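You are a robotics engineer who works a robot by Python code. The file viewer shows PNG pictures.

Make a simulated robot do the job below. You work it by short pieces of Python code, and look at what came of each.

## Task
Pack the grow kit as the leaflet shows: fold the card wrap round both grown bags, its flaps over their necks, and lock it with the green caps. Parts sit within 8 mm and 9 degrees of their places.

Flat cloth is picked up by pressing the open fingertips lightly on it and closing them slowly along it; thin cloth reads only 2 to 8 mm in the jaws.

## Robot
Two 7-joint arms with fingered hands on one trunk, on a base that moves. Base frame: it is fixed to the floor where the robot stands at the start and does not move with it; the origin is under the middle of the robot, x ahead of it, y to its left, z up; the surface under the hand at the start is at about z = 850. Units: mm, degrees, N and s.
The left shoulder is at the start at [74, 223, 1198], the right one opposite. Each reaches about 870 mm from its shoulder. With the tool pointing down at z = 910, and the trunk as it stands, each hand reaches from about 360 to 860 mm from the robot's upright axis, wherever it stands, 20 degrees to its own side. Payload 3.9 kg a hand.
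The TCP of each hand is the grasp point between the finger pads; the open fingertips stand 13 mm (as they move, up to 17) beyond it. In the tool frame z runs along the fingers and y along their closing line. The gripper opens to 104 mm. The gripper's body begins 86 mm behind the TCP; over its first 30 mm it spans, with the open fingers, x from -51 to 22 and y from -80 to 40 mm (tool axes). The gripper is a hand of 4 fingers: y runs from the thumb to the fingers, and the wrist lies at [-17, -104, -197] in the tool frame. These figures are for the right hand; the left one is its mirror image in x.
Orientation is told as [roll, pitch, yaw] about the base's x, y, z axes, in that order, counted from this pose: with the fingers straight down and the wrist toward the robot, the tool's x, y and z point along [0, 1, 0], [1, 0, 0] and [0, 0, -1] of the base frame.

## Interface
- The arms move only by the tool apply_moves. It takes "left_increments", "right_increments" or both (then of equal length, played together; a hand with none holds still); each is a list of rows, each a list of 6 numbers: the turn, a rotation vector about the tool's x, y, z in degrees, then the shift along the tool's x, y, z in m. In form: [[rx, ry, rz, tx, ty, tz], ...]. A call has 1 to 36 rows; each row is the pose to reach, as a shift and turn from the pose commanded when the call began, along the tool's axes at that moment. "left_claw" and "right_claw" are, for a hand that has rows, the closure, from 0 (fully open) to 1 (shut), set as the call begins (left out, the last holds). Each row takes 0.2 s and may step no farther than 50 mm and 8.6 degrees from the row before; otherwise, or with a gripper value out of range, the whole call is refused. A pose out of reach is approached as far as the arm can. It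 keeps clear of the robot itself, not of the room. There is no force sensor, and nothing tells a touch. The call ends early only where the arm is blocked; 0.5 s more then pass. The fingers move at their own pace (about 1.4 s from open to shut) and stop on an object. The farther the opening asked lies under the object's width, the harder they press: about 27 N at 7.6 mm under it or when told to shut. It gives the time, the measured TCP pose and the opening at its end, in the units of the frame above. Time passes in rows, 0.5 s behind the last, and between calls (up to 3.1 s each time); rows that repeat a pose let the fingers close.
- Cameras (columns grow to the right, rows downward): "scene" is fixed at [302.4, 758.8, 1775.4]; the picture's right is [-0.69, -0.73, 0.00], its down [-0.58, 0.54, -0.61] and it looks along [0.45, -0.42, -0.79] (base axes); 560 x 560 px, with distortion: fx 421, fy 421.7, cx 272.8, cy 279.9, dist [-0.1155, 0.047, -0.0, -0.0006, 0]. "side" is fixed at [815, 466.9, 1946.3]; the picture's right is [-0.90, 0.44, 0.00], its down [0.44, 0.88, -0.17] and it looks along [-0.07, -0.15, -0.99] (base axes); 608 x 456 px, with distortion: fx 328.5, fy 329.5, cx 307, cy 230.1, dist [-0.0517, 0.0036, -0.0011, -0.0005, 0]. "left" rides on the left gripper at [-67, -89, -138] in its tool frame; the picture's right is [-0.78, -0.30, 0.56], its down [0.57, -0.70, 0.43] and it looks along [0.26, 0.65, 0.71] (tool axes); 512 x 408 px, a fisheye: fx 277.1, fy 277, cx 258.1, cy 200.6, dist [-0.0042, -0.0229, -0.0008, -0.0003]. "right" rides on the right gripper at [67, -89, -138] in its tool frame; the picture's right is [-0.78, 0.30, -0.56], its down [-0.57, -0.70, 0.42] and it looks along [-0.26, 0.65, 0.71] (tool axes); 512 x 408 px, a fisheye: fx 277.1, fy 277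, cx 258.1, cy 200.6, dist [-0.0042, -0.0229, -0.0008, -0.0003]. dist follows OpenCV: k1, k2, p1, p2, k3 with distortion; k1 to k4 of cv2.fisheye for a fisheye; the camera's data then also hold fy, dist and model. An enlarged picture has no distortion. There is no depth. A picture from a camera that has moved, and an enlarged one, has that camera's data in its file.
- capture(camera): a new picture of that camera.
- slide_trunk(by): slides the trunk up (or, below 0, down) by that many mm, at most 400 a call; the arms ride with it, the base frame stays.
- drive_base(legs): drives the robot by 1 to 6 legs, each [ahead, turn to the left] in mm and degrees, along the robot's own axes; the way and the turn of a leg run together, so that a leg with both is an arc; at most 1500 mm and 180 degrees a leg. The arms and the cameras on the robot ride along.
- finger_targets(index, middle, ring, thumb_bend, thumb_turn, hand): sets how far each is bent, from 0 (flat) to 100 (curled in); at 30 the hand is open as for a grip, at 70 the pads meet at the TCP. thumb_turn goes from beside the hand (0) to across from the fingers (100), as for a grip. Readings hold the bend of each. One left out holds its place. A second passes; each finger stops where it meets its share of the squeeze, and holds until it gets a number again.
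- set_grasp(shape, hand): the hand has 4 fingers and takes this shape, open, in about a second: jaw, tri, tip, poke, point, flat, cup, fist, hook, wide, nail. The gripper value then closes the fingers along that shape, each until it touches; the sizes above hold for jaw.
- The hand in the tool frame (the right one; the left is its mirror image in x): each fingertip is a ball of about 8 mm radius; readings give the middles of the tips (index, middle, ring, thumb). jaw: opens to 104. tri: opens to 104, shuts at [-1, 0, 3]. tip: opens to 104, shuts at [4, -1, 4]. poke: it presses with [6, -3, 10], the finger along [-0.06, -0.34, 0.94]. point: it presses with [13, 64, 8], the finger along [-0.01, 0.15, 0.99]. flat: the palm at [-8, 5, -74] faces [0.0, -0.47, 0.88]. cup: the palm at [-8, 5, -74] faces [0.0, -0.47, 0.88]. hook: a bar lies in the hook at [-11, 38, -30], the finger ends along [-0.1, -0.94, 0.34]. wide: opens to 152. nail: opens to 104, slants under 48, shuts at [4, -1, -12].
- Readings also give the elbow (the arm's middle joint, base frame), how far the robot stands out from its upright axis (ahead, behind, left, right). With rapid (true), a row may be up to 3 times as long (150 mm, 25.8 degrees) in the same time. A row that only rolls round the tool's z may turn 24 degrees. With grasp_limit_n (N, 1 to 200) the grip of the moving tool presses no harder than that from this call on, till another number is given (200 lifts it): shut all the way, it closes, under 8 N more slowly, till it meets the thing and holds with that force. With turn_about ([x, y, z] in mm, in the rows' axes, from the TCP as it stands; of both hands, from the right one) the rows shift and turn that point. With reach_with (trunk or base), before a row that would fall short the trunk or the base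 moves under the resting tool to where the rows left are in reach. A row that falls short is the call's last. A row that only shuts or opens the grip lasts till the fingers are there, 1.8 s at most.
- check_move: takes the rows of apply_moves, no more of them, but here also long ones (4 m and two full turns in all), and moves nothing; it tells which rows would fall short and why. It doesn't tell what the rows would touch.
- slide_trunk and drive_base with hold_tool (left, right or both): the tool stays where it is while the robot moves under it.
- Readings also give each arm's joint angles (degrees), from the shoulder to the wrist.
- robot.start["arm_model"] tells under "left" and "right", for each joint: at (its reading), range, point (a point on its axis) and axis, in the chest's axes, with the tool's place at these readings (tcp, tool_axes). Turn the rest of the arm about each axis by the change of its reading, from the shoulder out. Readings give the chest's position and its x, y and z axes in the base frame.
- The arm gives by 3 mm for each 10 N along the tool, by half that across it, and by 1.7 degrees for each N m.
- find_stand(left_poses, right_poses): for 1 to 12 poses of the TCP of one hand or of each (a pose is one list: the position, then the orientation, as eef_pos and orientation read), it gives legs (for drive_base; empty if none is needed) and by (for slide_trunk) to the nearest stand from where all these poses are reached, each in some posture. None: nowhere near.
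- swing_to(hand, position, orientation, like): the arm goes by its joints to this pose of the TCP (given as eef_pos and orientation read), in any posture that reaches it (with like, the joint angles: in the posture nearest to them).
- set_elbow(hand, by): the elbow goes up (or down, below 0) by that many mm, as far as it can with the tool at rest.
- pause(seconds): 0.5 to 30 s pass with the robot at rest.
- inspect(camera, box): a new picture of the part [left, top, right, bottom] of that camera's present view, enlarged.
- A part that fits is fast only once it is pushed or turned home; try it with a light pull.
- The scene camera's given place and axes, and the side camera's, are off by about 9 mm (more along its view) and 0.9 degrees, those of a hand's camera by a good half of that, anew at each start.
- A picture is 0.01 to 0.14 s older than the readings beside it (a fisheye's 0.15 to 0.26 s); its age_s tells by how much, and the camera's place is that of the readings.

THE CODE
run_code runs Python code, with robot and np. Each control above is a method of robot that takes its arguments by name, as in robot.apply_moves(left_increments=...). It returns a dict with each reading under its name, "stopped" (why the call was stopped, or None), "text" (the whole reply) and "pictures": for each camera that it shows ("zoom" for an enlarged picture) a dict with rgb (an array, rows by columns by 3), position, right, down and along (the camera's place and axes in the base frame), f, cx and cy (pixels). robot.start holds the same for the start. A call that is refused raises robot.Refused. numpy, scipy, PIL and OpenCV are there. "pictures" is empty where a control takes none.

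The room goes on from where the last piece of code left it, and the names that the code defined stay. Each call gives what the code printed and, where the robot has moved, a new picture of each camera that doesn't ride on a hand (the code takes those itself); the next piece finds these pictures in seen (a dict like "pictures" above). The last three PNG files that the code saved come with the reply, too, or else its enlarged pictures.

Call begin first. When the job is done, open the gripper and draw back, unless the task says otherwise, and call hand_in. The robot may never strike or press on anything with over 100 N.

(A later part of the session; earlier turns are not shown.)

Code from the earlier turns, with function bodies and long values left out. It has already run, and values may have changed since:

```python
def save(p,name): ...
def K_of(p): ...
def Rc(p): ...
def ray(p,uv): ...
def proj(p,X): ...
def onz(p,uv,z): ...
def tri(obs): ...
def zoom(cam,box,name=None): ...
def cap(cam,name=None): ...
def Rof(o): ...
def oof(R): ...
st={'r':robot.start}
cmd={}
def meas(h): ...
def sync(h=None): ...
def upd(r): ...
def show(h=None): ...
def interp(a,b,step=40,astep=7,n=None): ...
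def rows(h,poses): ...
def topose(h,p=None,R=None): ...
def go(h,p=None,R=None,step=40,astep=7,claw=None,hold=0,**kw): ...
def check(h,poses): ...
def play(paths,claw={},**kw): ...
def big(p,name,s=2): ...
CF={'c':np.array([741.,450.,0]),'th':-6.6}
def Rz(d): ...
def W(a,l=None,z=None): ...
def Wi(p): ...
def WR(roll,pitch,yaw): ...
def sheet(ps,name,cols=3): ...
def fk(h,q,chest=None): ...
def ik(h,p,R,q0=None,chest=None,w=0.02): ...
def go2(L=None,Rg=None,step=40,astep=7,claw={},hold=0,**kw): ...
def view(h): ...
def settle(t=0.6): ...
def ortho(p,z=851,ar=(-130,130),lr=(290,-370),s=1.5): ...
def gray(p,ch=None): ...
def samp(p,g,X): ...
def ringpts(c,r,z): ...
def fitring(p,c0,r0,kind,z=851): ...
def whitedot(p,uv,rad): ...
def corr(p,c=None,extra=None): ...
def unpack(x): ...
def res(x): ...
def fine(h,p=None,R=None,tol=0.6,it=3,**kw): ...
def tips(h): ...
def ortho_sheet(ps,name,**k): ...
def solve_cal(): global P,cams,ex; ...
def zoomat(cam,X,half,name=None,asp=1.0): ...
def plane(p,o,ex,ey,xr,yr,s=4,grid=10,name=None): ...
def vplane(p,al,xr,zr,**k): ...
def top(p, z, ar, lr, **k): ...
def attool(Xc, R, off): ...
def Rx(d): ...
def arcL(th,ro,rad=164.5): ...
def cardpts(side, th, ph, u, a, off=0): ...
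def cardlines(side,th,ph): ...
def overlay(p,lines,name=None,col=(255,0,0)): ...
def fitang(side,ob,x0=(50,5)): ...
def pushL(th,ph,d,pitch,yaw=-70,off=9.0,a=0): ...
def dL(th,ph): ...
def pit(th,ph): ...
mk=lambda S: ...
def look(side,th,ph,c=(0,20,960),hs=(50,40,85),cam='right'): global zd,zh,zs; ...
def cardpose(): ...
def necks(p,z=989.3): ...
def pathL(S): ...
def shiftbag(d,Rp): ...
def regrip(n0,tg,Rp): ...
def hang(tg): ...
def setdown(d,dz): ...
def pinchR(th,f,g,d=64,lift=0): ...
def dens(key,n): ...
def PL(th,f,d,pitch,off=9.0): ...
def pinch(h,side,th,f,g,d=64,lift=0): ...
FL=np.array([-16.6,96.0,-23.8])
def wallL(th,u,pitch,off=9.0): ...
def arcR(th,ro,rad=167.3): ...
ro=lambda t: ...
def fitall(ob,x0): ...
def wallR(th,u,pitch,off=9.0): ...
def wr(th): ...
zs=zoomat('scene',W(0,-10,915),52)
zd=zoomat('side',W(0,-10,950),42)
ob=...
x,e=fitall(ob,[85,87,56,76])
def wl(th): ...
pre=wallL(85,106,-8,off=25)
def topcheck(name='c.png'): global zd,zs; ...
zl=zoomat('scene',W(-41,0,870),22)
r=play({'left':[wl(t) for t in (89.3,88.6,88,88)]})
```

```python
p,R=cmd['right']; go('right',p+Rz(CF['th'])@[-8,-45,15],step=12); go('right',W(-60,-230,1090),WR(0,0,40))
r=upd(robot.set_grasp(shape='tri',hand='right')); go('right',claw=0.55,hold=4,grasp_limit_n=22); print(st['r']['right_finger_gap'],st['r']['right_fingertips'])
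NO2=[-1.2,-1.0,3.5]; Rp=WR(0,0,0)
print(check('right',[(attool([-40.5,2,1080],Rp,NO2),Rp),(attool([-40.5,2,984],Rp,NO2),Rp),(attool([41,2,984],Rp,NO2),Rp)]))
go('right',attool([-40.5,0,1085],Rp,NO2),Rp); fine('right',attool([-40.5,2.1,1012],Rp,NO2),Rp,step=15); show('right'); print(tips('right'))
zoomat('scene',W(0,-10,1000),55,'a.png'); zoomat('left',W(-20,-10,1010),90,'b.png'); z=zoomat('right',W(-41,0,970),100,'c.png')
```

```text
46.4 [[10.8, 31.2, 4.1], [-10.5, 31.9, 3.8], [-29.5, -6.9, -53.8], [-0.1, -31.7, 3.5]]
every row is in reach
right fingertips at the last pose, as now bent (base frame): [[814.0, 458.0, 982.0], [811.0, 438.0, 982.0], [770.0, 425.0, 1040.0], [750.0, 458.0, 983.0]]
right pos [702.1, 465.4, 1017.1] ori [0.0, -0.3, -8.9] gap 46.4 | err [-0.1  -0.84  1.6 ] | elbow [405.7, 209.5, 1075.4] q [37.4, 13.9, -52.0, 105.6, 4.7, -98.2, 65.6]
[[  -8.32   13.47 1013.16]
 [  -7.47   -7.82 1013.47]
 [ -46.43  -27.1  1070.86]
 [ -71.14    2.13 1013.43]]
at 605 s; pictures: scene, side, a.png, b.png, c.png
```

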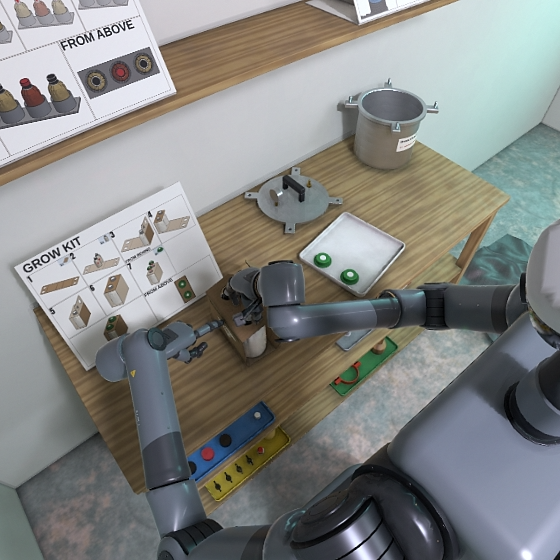

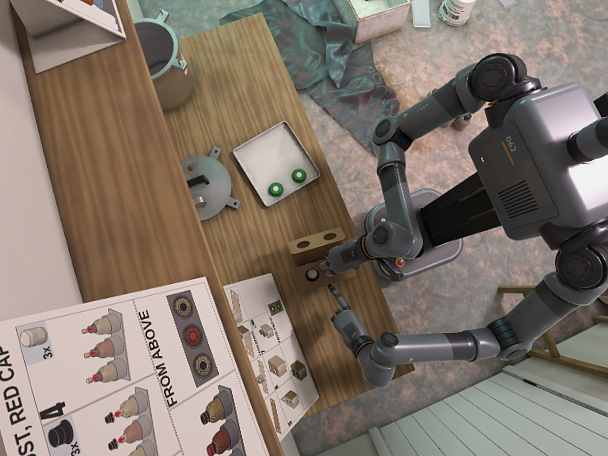

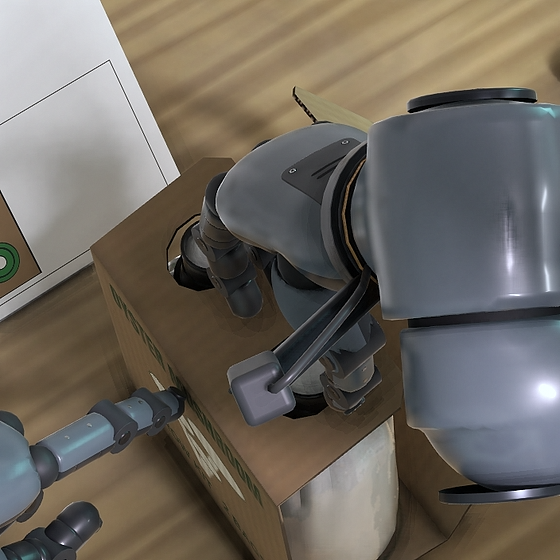

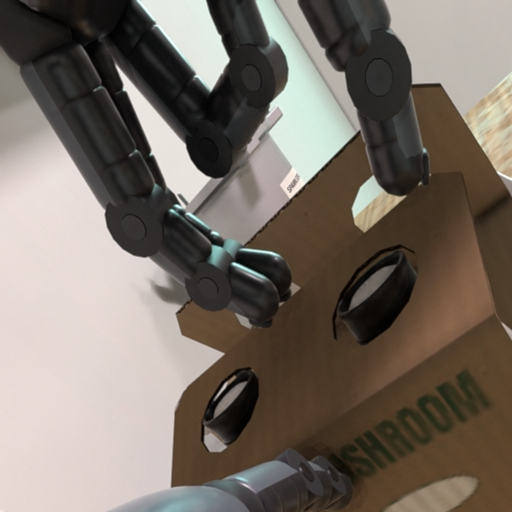

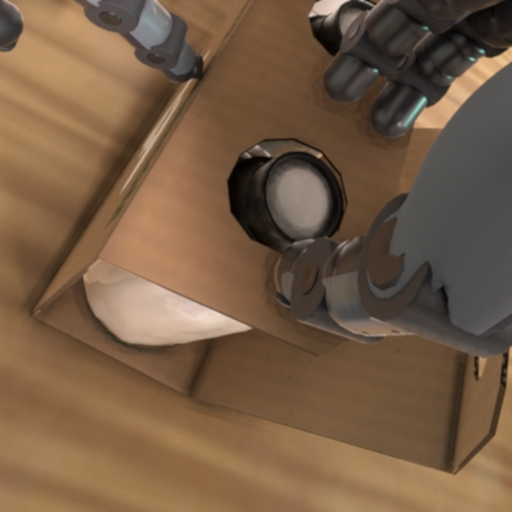

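```python
def nudge(n0,d):
    fine('right',attool([*n0,983.2],Rp,NO2),Rp,step=6); print(tips('right')[[0,1,3]])
    z1=zoomat('right',W(n0[0],0,985),55)
    r=go('right',claw=1.0,hold=6,grasp_limit_n=20); print('gap',r['right_finger_gap'],r['right_fingertips'])
    z2=zoomat('right',W(n0[0],0,985),55)
    p0=cmd['right'][0].copy(); dd=Rz(CF['th'])@np.r_[d,0]
    play({'right':[(p0+[0,0,2.5],Rp),(p0+[0,0,5],Rp),(p0+[0,0,5.5],Rp),(p0+[0,0,5.5]+dd,Rp),(p0+[0,0,5.5]+dd,Rp),(p0+[0,0,5.5]+dd,Rp)]}); show('right')
    z3=zoomat('right',W(n0[0],0,985),55); dz=st['r']['right_eef_pos'][2]-z2['position'][2]+ (z2['position'][2]-z3['position'][2])
    h=z3['position'][2]-z2['position'][2]
    sheet([top(z,zz,(n0[0]-30,n0[0]+30),(-30,30),s=7) for z,zz in ((z1,989.3),(z2,989.3),(z3,989.3+h))],'a.png',3)
    return p0+dd
pp=nudge([-40.5,2.1],[-0.3,-2.1])
z=zoomat('right',W(-60,0,870),45); top(z,851.5,(-100,-20),(-50,50),s=6,name='b.png'); z=zoomat('scene',W(-41,0,870),22); top(z,851.5,(-100,10),(-55,55),s=6,name='c.png');
```

```text
[[ -8.39  14.07 981.22]
 [ -7.    -7.93 981.45]
 [-71.84   3.2  982.07]]
gap 22.8 [[8.2, 17.7, 4.0], [-10.8, 17.9, 2.9], [-30.1, -7.1, -63.7], [0.4, -20.7, 2.7]]
right pos [702.1, 464.1, 990.2] ori [-0.1, 0.4, -9.5] gap 21.6 | err [ 0.54 -0.12 -2.  ] | elbow [399.6, 203.4, 1075.1] q [35.9, 14.8, -53.7, 103.9, 4.3, -95.5, 67.3]
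at 614 s; pictures: scene, side, a.png, b.png, c.png
```

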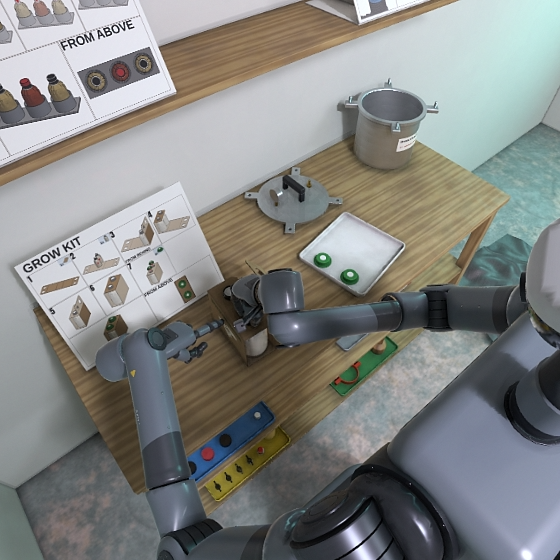

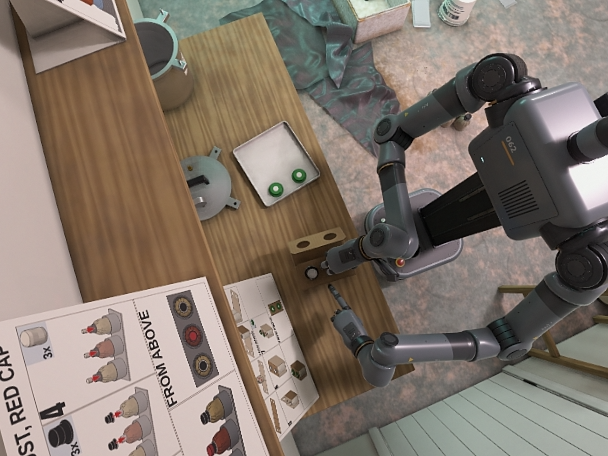

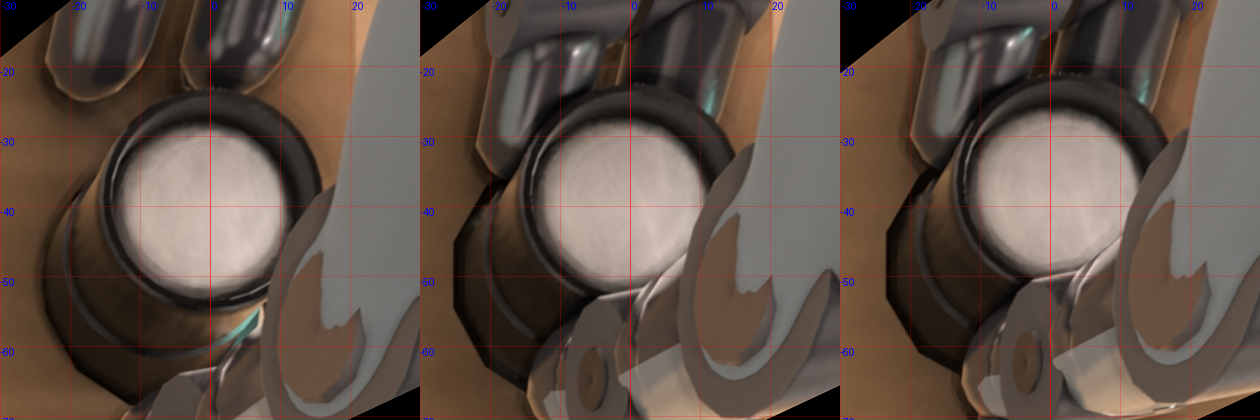

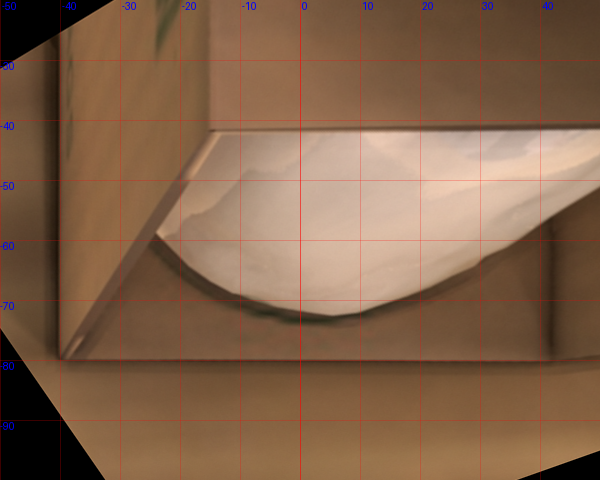

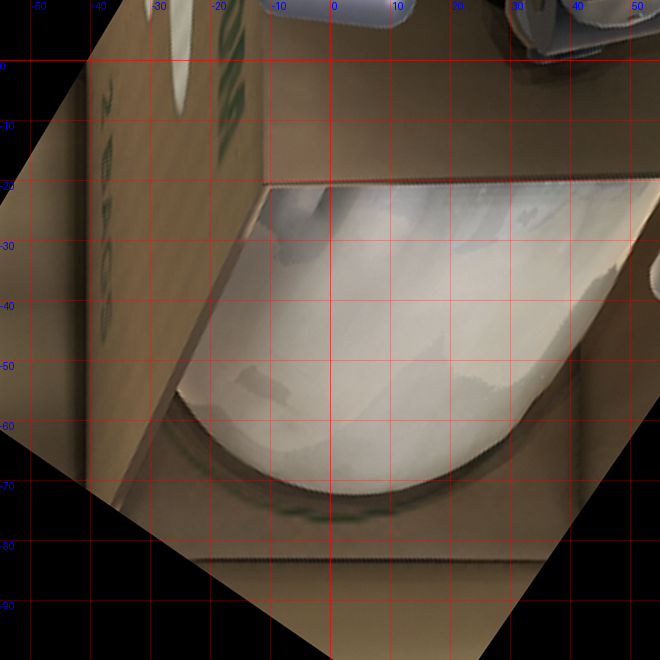

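```python
def letgo(pp):
    play({'right':[(pp+[0,0,5.5],Rp)]*2+[(pp+[0,0,3],Rp),(pp+[0,0,0.5],Rp),(pp+[0,0,-0.5],Rp),(pp+[0,0,-0.5],Rp)]}); show('right')
    go('right',claw=0.68,hold=3); go('right',claw=0.55,hold=3); go('right',pp+[0,0,32],step=5)
letgo(pp+Rz(CF['th'])@[0.5,1.5,0])
go('right',attool([40.8,2.1,1015],Rp,NO2),Rp,step=20)
zn=zoomat('right',W(-41,0,989),60); top(zn,989.3,(-71,-11),(-30,30),s=7,name='b.png')
pp=nudge([40.8,2.1],[0,-1.3])
```

```text
right pos [702.6, 465.1, 986.2] ori [-0.1, 0.4, -9.5] gap 21.6 | err [ 0.3  -0.52  0.  ] | elbow [397.9, 202.7, 1072.6] q [35.7, 14.7, -54.0, 103.2, 4.0, -94.7, 67.5]
[[ 73.56  13.48 984.1 ]
 [ 73.65  -7.73 984.52]
 [  8.11   4.   984.99]]
gap 20.4 [[7.8, 16.5, 3.8], [-11.1, 18.1, 3.8], [-29.7, -7.2, -62.2], [0.4, -22.3, 2.9]]
right pos [782.8, 451.9, 991.8] ori [0.5, -0.2, -9.6] gap 20.4 | err [ 0.58  0.09 -0.4 ] | elbow [433.8, 217.6, 1101.4] q [43.8, 12.5, -49.1, 87.9, 9.0, -86.1, 62.9]
at 631 s; pictures: scene, side, b.png, a.png
```

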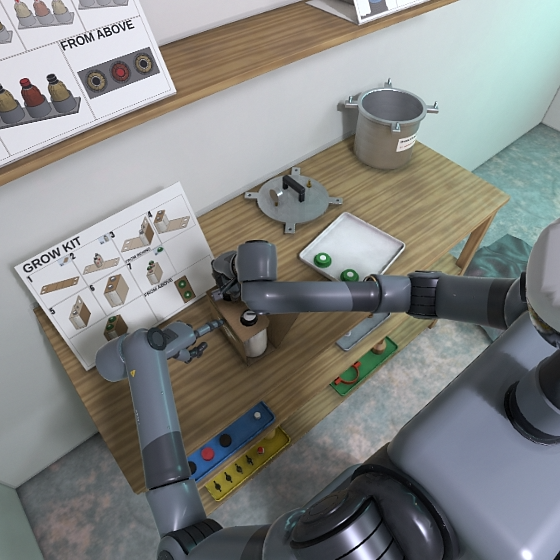

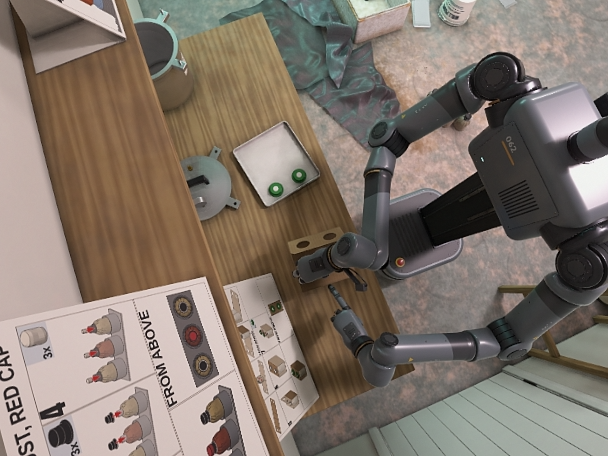

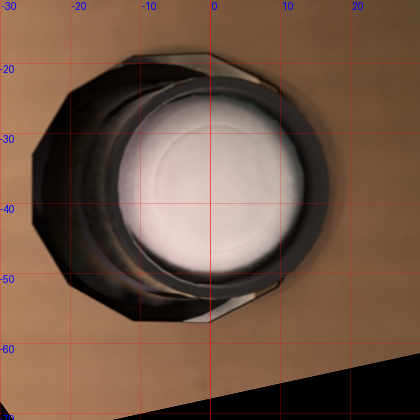

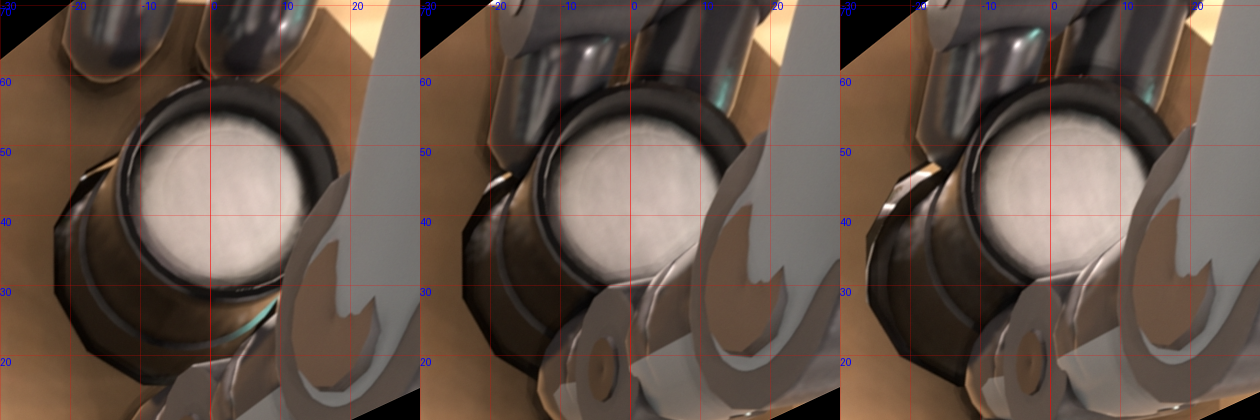

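```python
letgo(pp+Rz(CF['th'])@[0,0.5,0])
go('right',cmd['right'][0]+[0,0,60],step=20); go('right',W(-60,-230,1090),WR(0,0,40)); go('right',W(-60,-300,1030),WR(0,-8,70))
topcheck(); print(tips('left')[0]); overlay(zs,cardlines(1,89,80)+cardlines(-1,*x[5:7]),'a.png');
```

```text
right pos [783.1, 452.5, 986.8] ori [0.5, -0.3, -9.6] gap 20.7 | err [0.8 0.2 0.6] | elbow [432.2, 221.2, 1097.1] q [43.5, 12.4, -49.4, 87.3, 8.7, -85.3, 63.1]
necks [[41.773524201148774, 0.5350297659115171], [-40.5, -0.375]]
[  0.34  54.81 956.36]
at 643 s; pictures: scene, side, c.png, a.png
```

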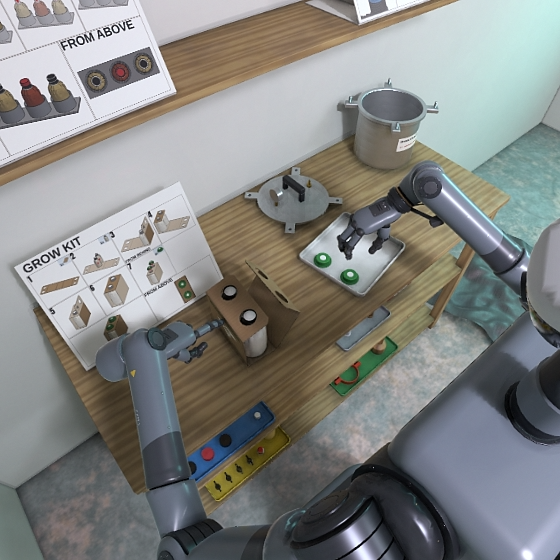

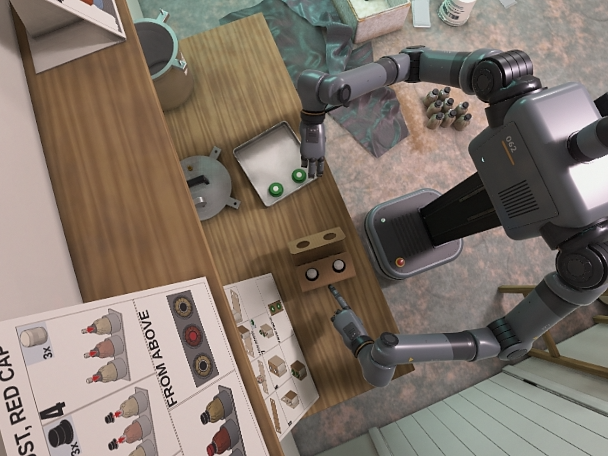

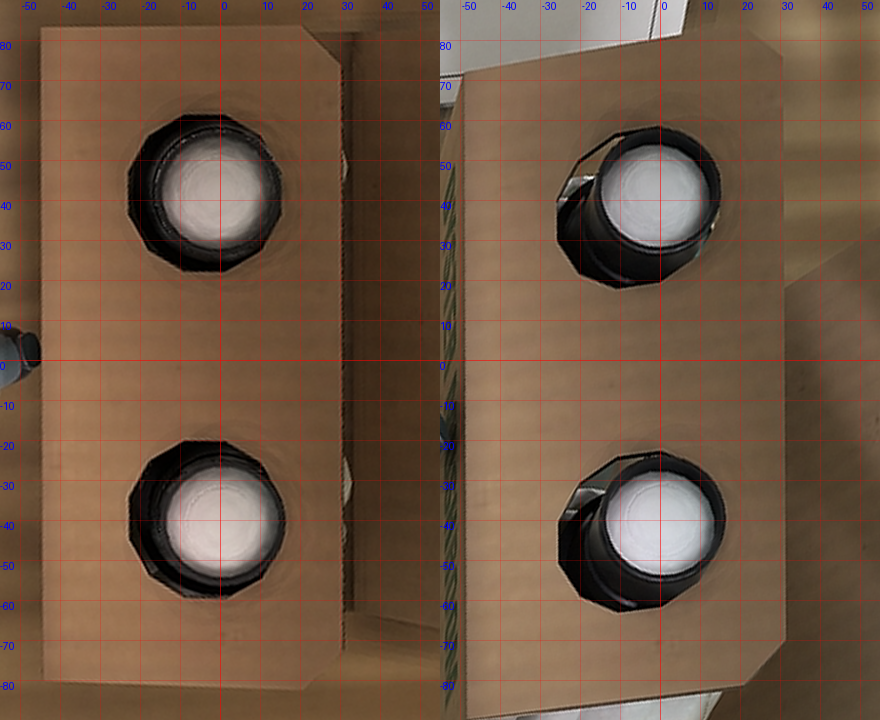

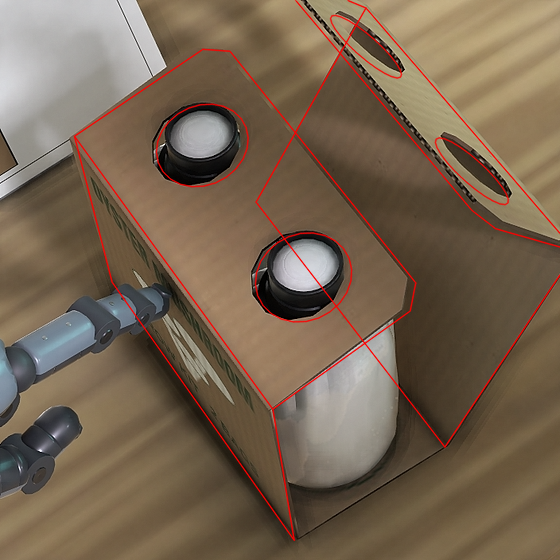

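```python
r=play({'left':[wl(t) for t in (88.7,89.4,90,90)]}); print(tips('left')[0],r['left_fingertips'][0])
go('right',claw=0.3,grasp_limit_n=200)
r=upd(robot.set_grasp(shape='point',hand='right')); r=upd(robot.finger_targets(index=0,hand='right')); r=settle(1.5); print(r['right_fingertips'])
FR=np.array(r['right_fingertips'][0])
def wr(th): return wallR(th,110,-8)
pre=wallR(56,110,-8,off=24)
go('right',pre[0]+Rz(CF['th'])@[-5,-30,30],pre[1],step=25); fine('right',*pre,step=12)
r=play({'right':interp(cmd['right'],wr(56),step=5)+[wr(t) for t in np.arange(58,78.1,2.5)]}); print(tips('right')[0],r['right_fingertips'][0],tips('left')[0])
def sidecheck(L=[]):
    global zs,zd,zl
    zs=zoomat('scene',W(0,-5,925),50); zd=zoomat('side',W(0,-10,950),42); zl=zoomat('left',W(-20,0,985),85)
    overlay(zs,L,'a.png'); overlay(zd,L,'b.png'); overlay(zl,L,'c.png')
sidecheck(cardlines(1,90,79)+cardlines(-1,77,73))
```

```text
[ -0.95  49.08 959.61] [-17.4, 96.4, -26.5]
[[16.7, 96.6, -25.4], [-10.9, -7.1, -55.5], [-30.2, -10.4, -61.2], [17.7, 30.6, -26.0]]
[  2.25 -74.42 955.12] [16.4, 95.5, -23.7] [ -0.69  48.59 961.01]
at 661 s; pictures: scene, side, a.png, b.png, c.png
```

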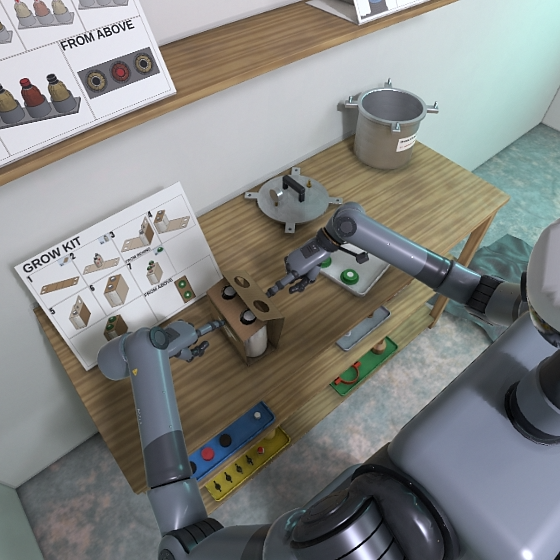

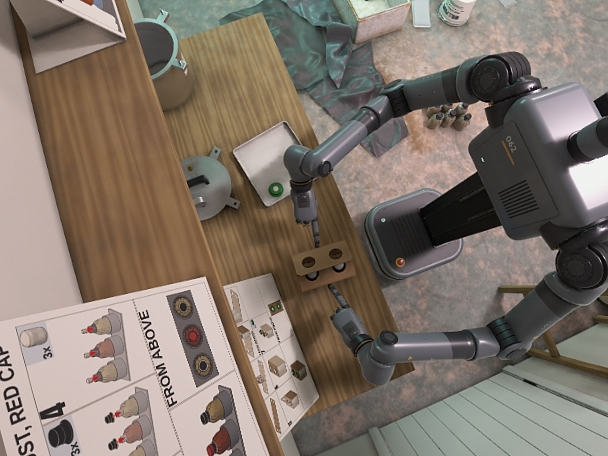

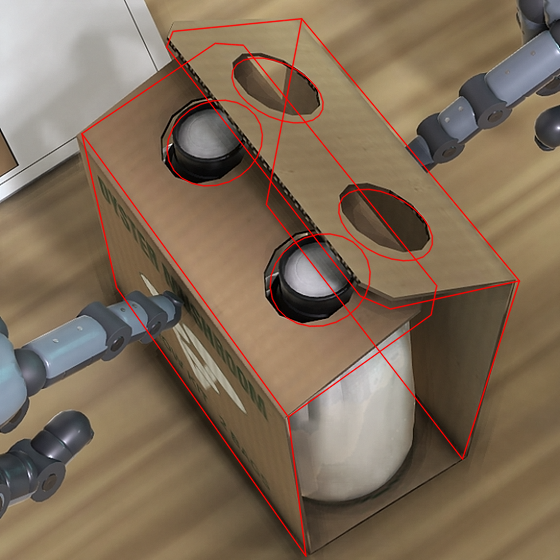

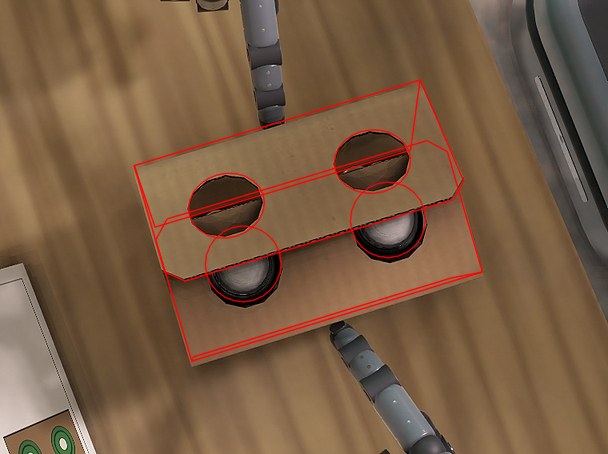

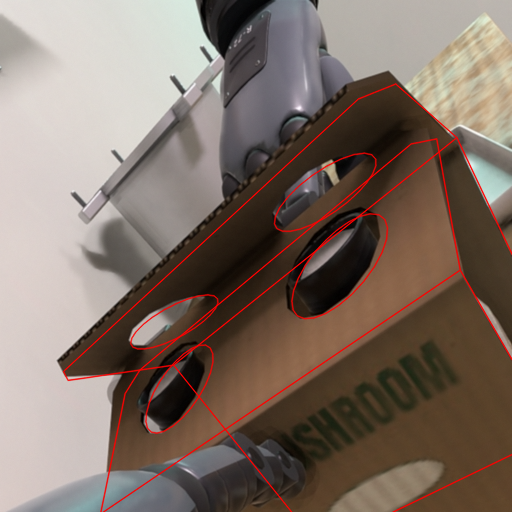

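```python
r=play({'left':[wl(t) for t in (90.6,91.2,91.2)]})
r=play({'right':[wr(t) for t in np.arange(79.5,85.6,1.5)]}); print(tips('right')[0],r['right_fingertips'][0],tips('left')[0],r['left_fingertips'][0])
sidecheck(cardlines(1,90,83)+cardlines(-1,84.5,72))
```

```text
[  1.06 -61.69 954.79] [17.0, 93.5, -20.0] [ -0.39  47.89 958.3 ] [-16.9, 97.6, -25.1]
at 663 s; pictures: scene, side, a.png, b.png, c.png
```

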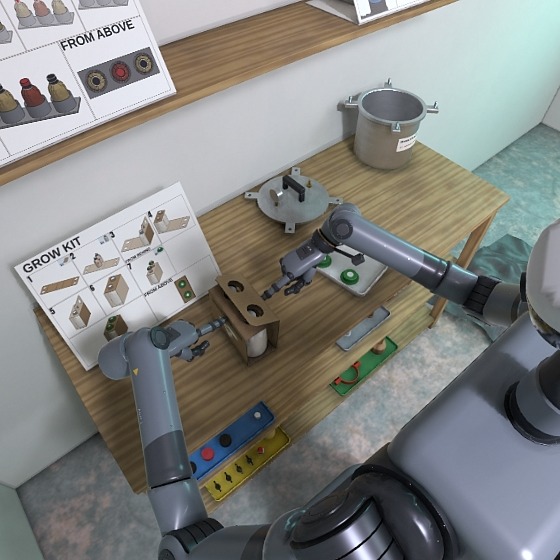

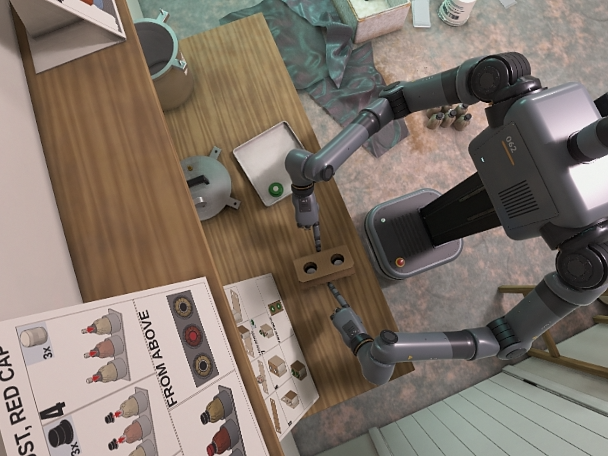

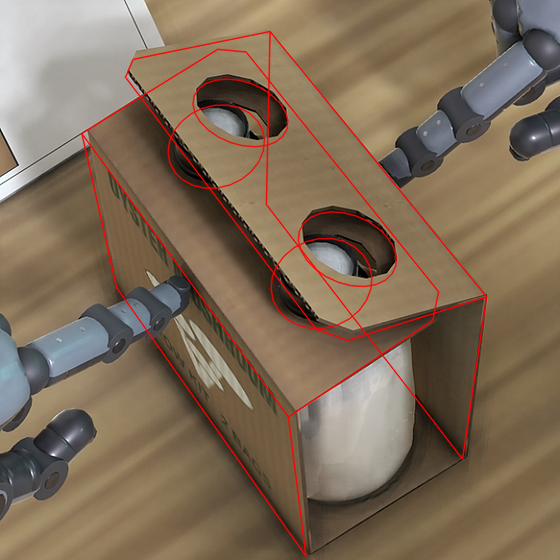

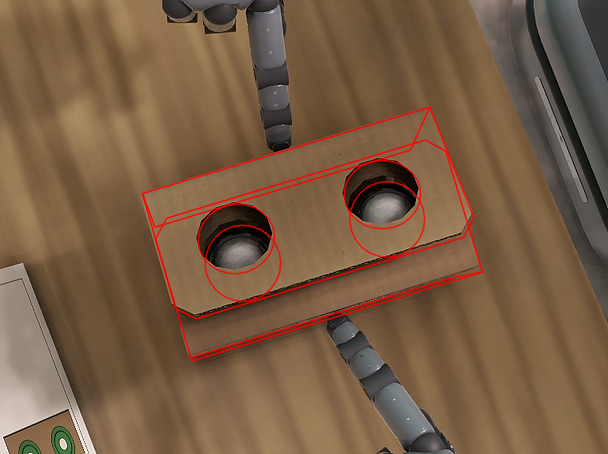

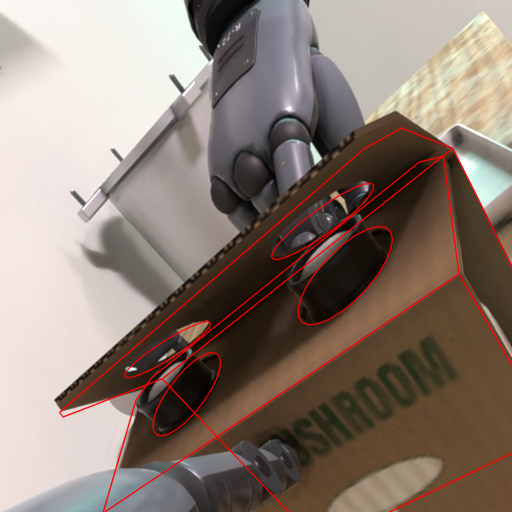

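```python
r=play({'right':[wr(t) for t in np.arange(86.5,90.6,1)]}); print(tips('right')[0],r['right_fingertips'][0],tips('left')[0],r['left_fingertips'][0])
sidecheck(cardlines(1,90,87)+cardlines(-1,89.5,70))
```

```text
[  1.76 -51.58 966.3 ] [16.7, 96.7, -26.8] [  0.27  48.69 960.81] [-16.8, 98.6, -27.6]
at 665 s; pictures: scene, side, a.png, b.png, c.png
```

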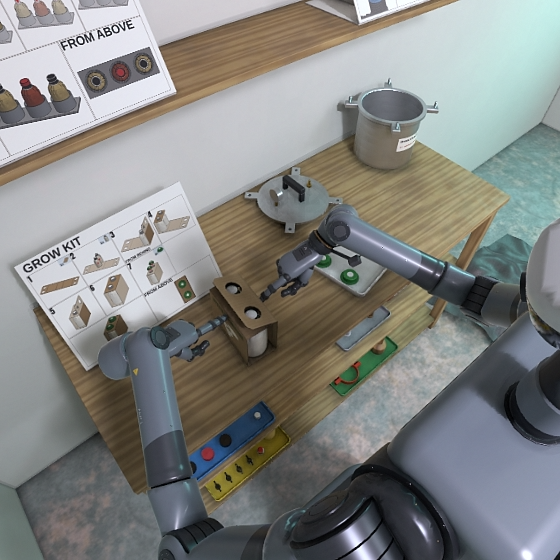

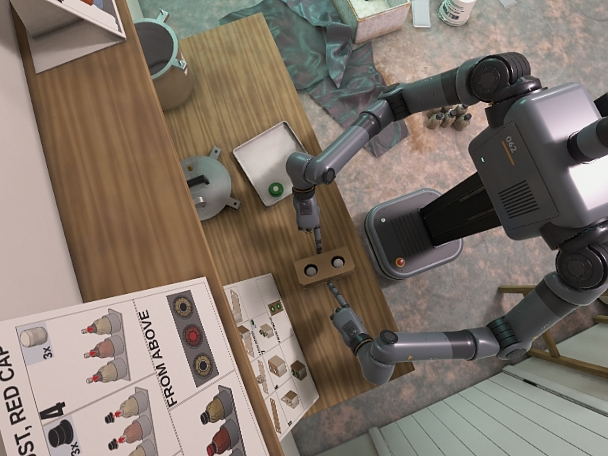

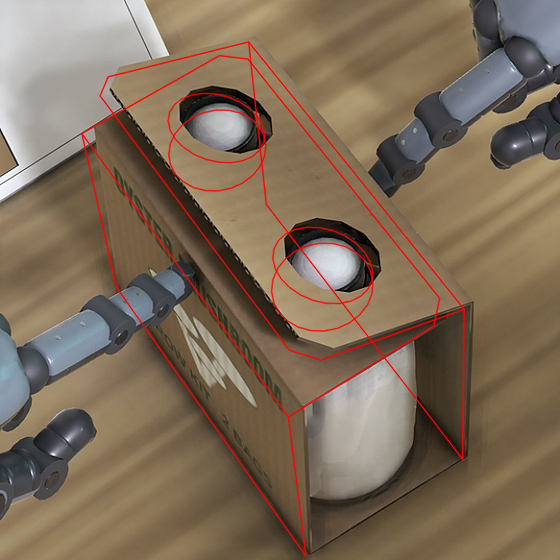

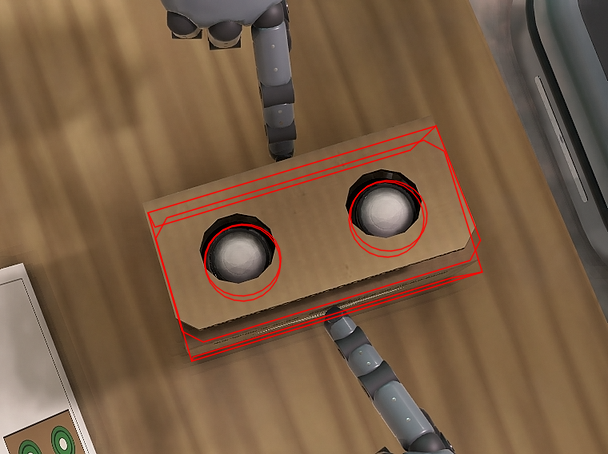

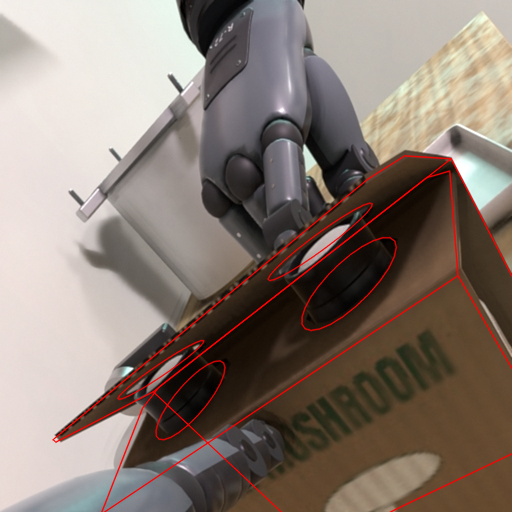

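```python
r=play({'left':[wl(t) for t in np.arange(90.5,83,-1)]+[wallL(84,106,-8,off=20)]})
sidecheck(); a1=zs['rgb'].copy(); b1=zd['rgb'].copy()
r=play({'right':[wr(t) for t in (91,91.5,91.5)]}); print(tips('right')[0],r['right_fingertips'][0])
sidecheck(cardlines(1,88,89)+cardlines(-1,90,70)); sheet([a1,overlay(zs,cardlines(1,88,89)+cardlines(-1,90,70))],'a.png',2)
sheet([top(zd,989.3,(-90,90),(-55,55),s=4),top(zs,989.3,(-90,90),(-55,55),s=4)],'b.png',2); print(necks(zd))
```

```text
[  1.13 -47.32 962.41] [17.1, 97.6, -26.3]
[[ 41.88   1.46]
 [-41.     1.5 ]]
at 669 s; pictures: scene, side, c.png, a.png, b.png
```

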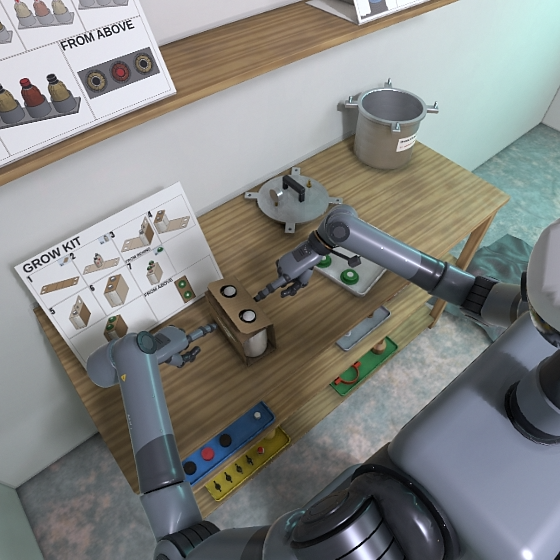

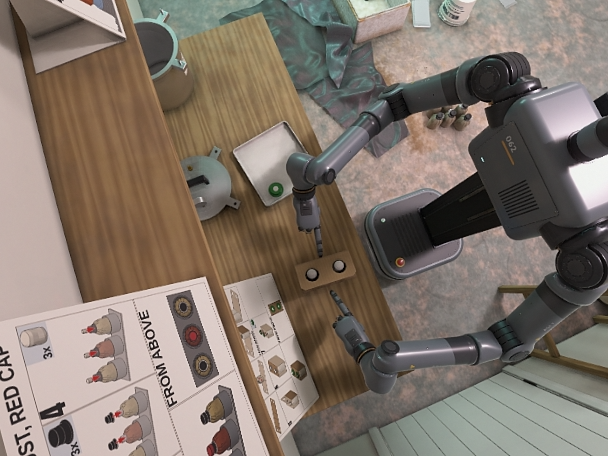

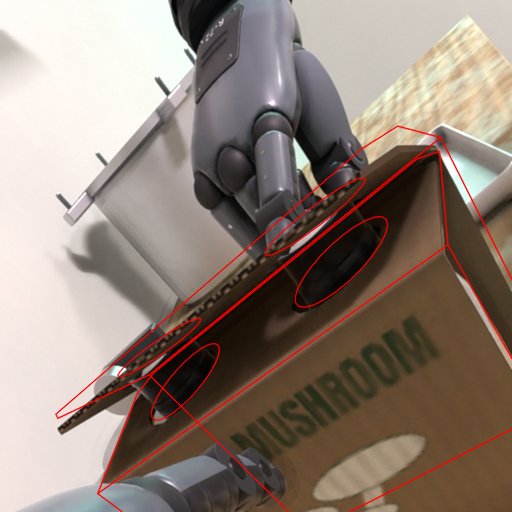

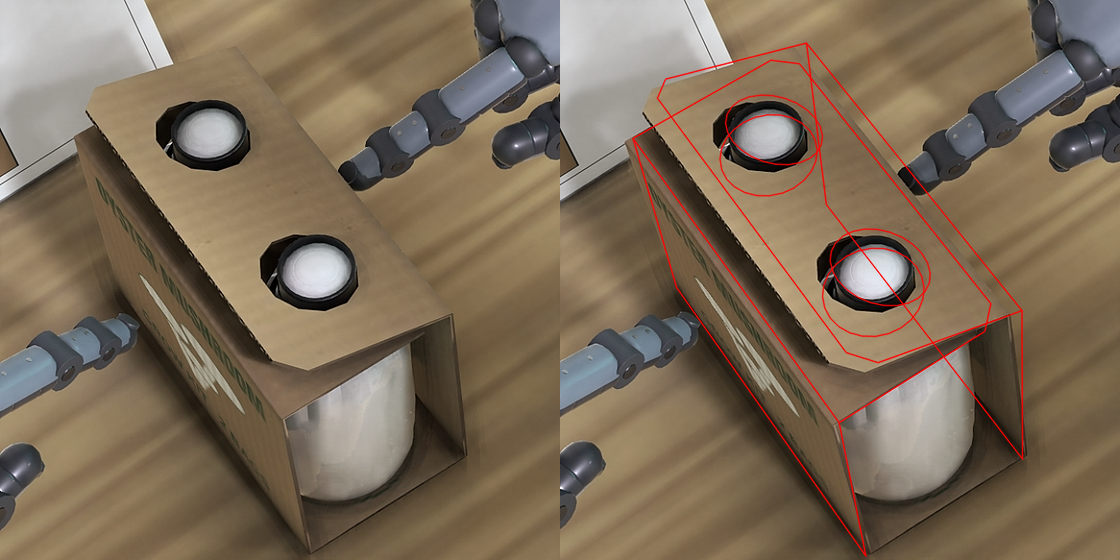

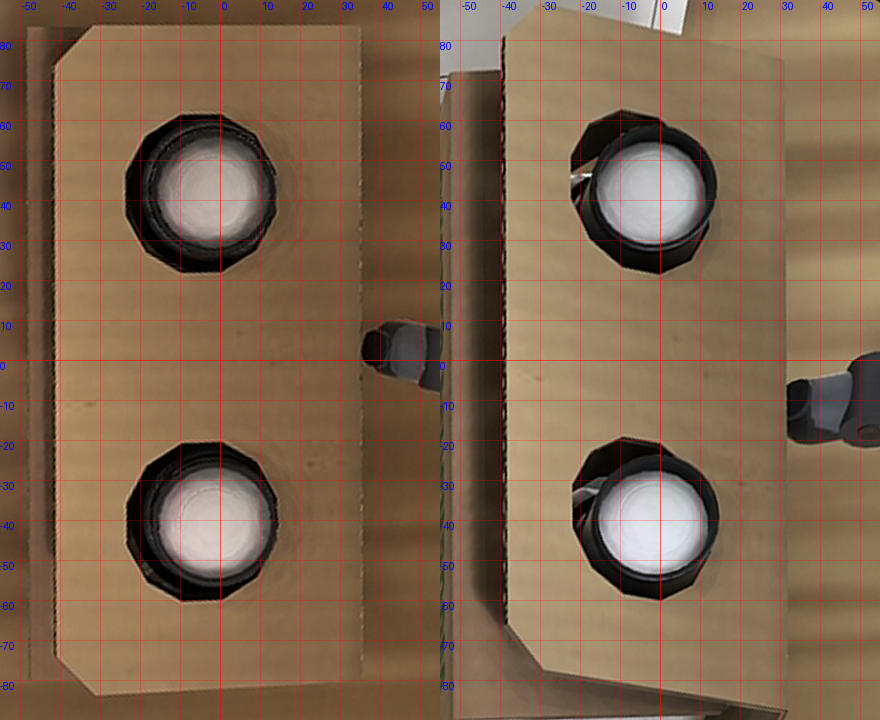

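```python
r=play({'right':[wr(t) for t in (90.8,90.1,89.4,89.4)]})
go('left',cmd['left'][0]+Rz(CF['th'])@[-5,20,45],step=15)
Rh=WR(0,0,-70)
go('left',attool([-5,45,1022],Rh,FL),Rh,step=15); fine('left',attool([0,20,1012],Rh,FL),Rh,step=10)
zd=zoomat('side',W(0,-10,950),42); t1=top(zd,989.3,(-90,90),(-55,55),s=4)
go('left',attool([0,21,996],Rh,FL),step=2.5,hold=1)
zd=zoomat('side',W(0,-10,950),42); t2=top(zd,989.3,(-90,90),(-55,55),s=4)
sheet([t1,t2],'b.png',2); zoomat('scene',W(0,-5,925),50,'a.png'); zoomat('right',W(-10,0,985),85,'c.png'); print(tips('left')[0],tips('right')[0])
```

```text
[ -0.97  22.44 994.84] [  1.07 -53.98 959.87]
at 680 s; pictures: scene, side, b.png, a.png, c.png
```

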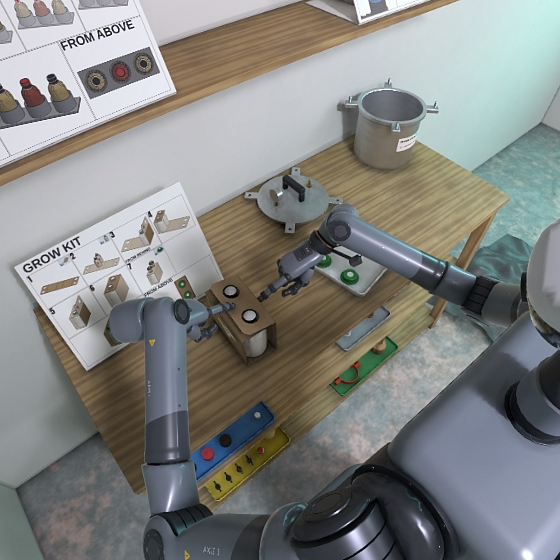

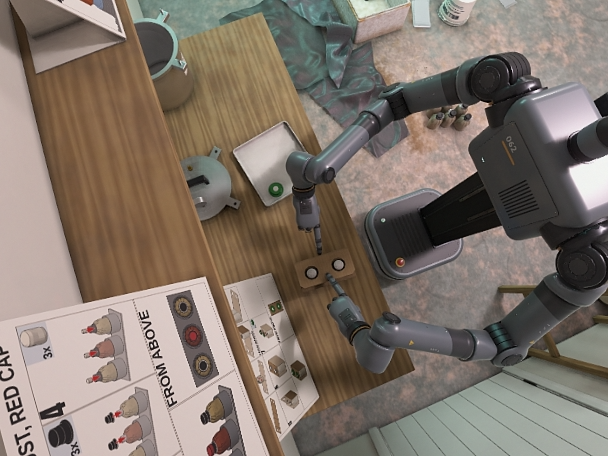

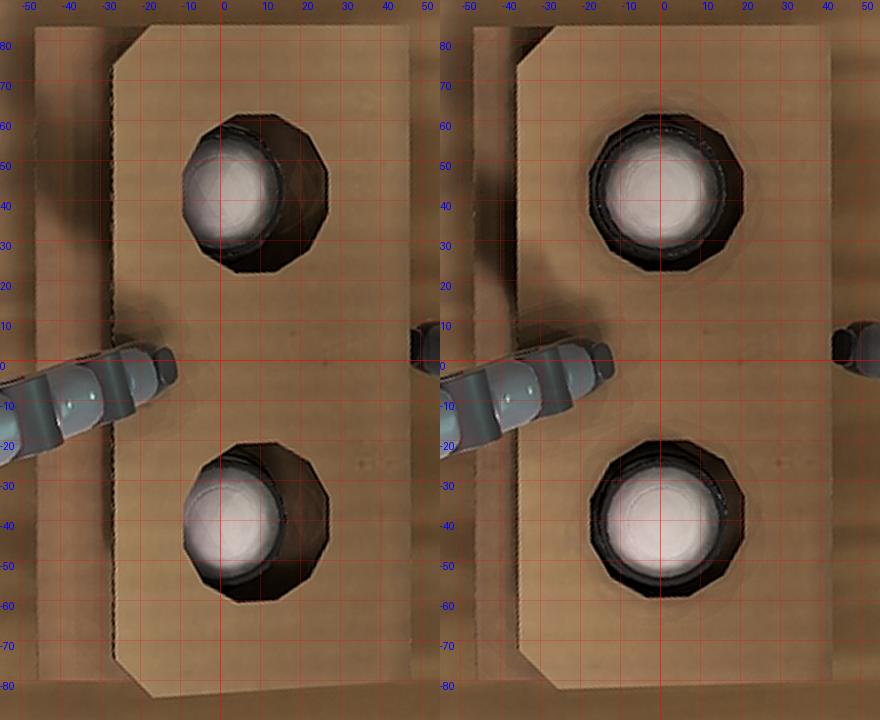

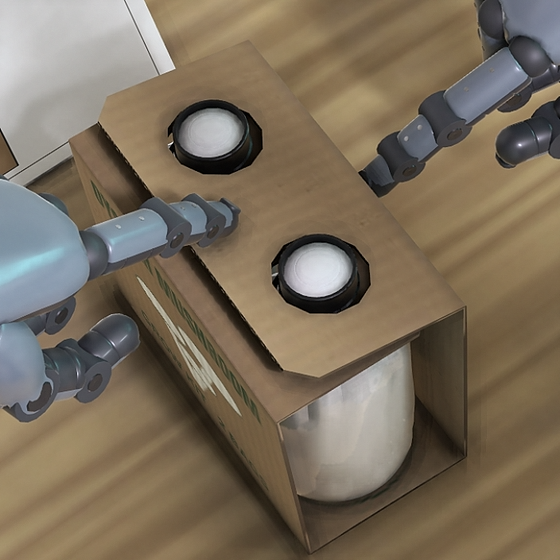

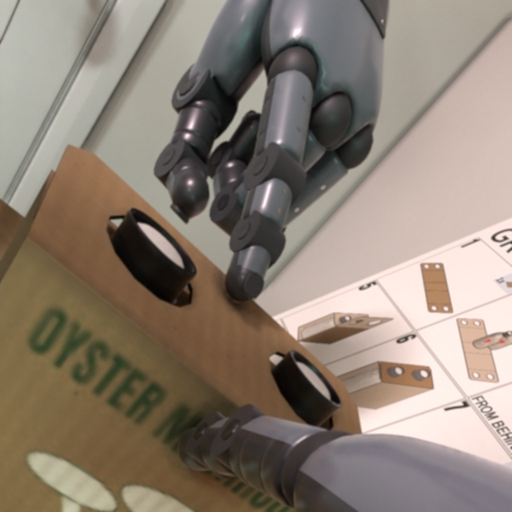

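```python
go('left',attool([0,21,982],Rh,FL),step=2,hold=2); print(tips('left')[0],st['r']['left_fingertips'][0])
r=play({'right':[wr(t) for t in np.arange(88.5,82,-1)]+[wallR(82,110,-8,off=20)]})
go('right',cmd['right'][0]+Rz(CF['th'])@[-10,-40,30],step=15); go('right',W(-130,-120,990),WR(0,-15,35)); settle()
topcheck('b.png'); L=cardlines(1,88,91)+cardlines(-1,88,91); overlay(zs,L,'a.png'); zr=zoomat('right',W(-40,0,940),80); overlay(zr,L,'c.png');
```

```text
[  0.43  17.51 988.01] [-17.0, 99.9, -30.1]
necks [[41.375, 2.75], [-41.0, 2.5]]
at 690 s; pictures: scene, side, b.png, a.png, c.png
```

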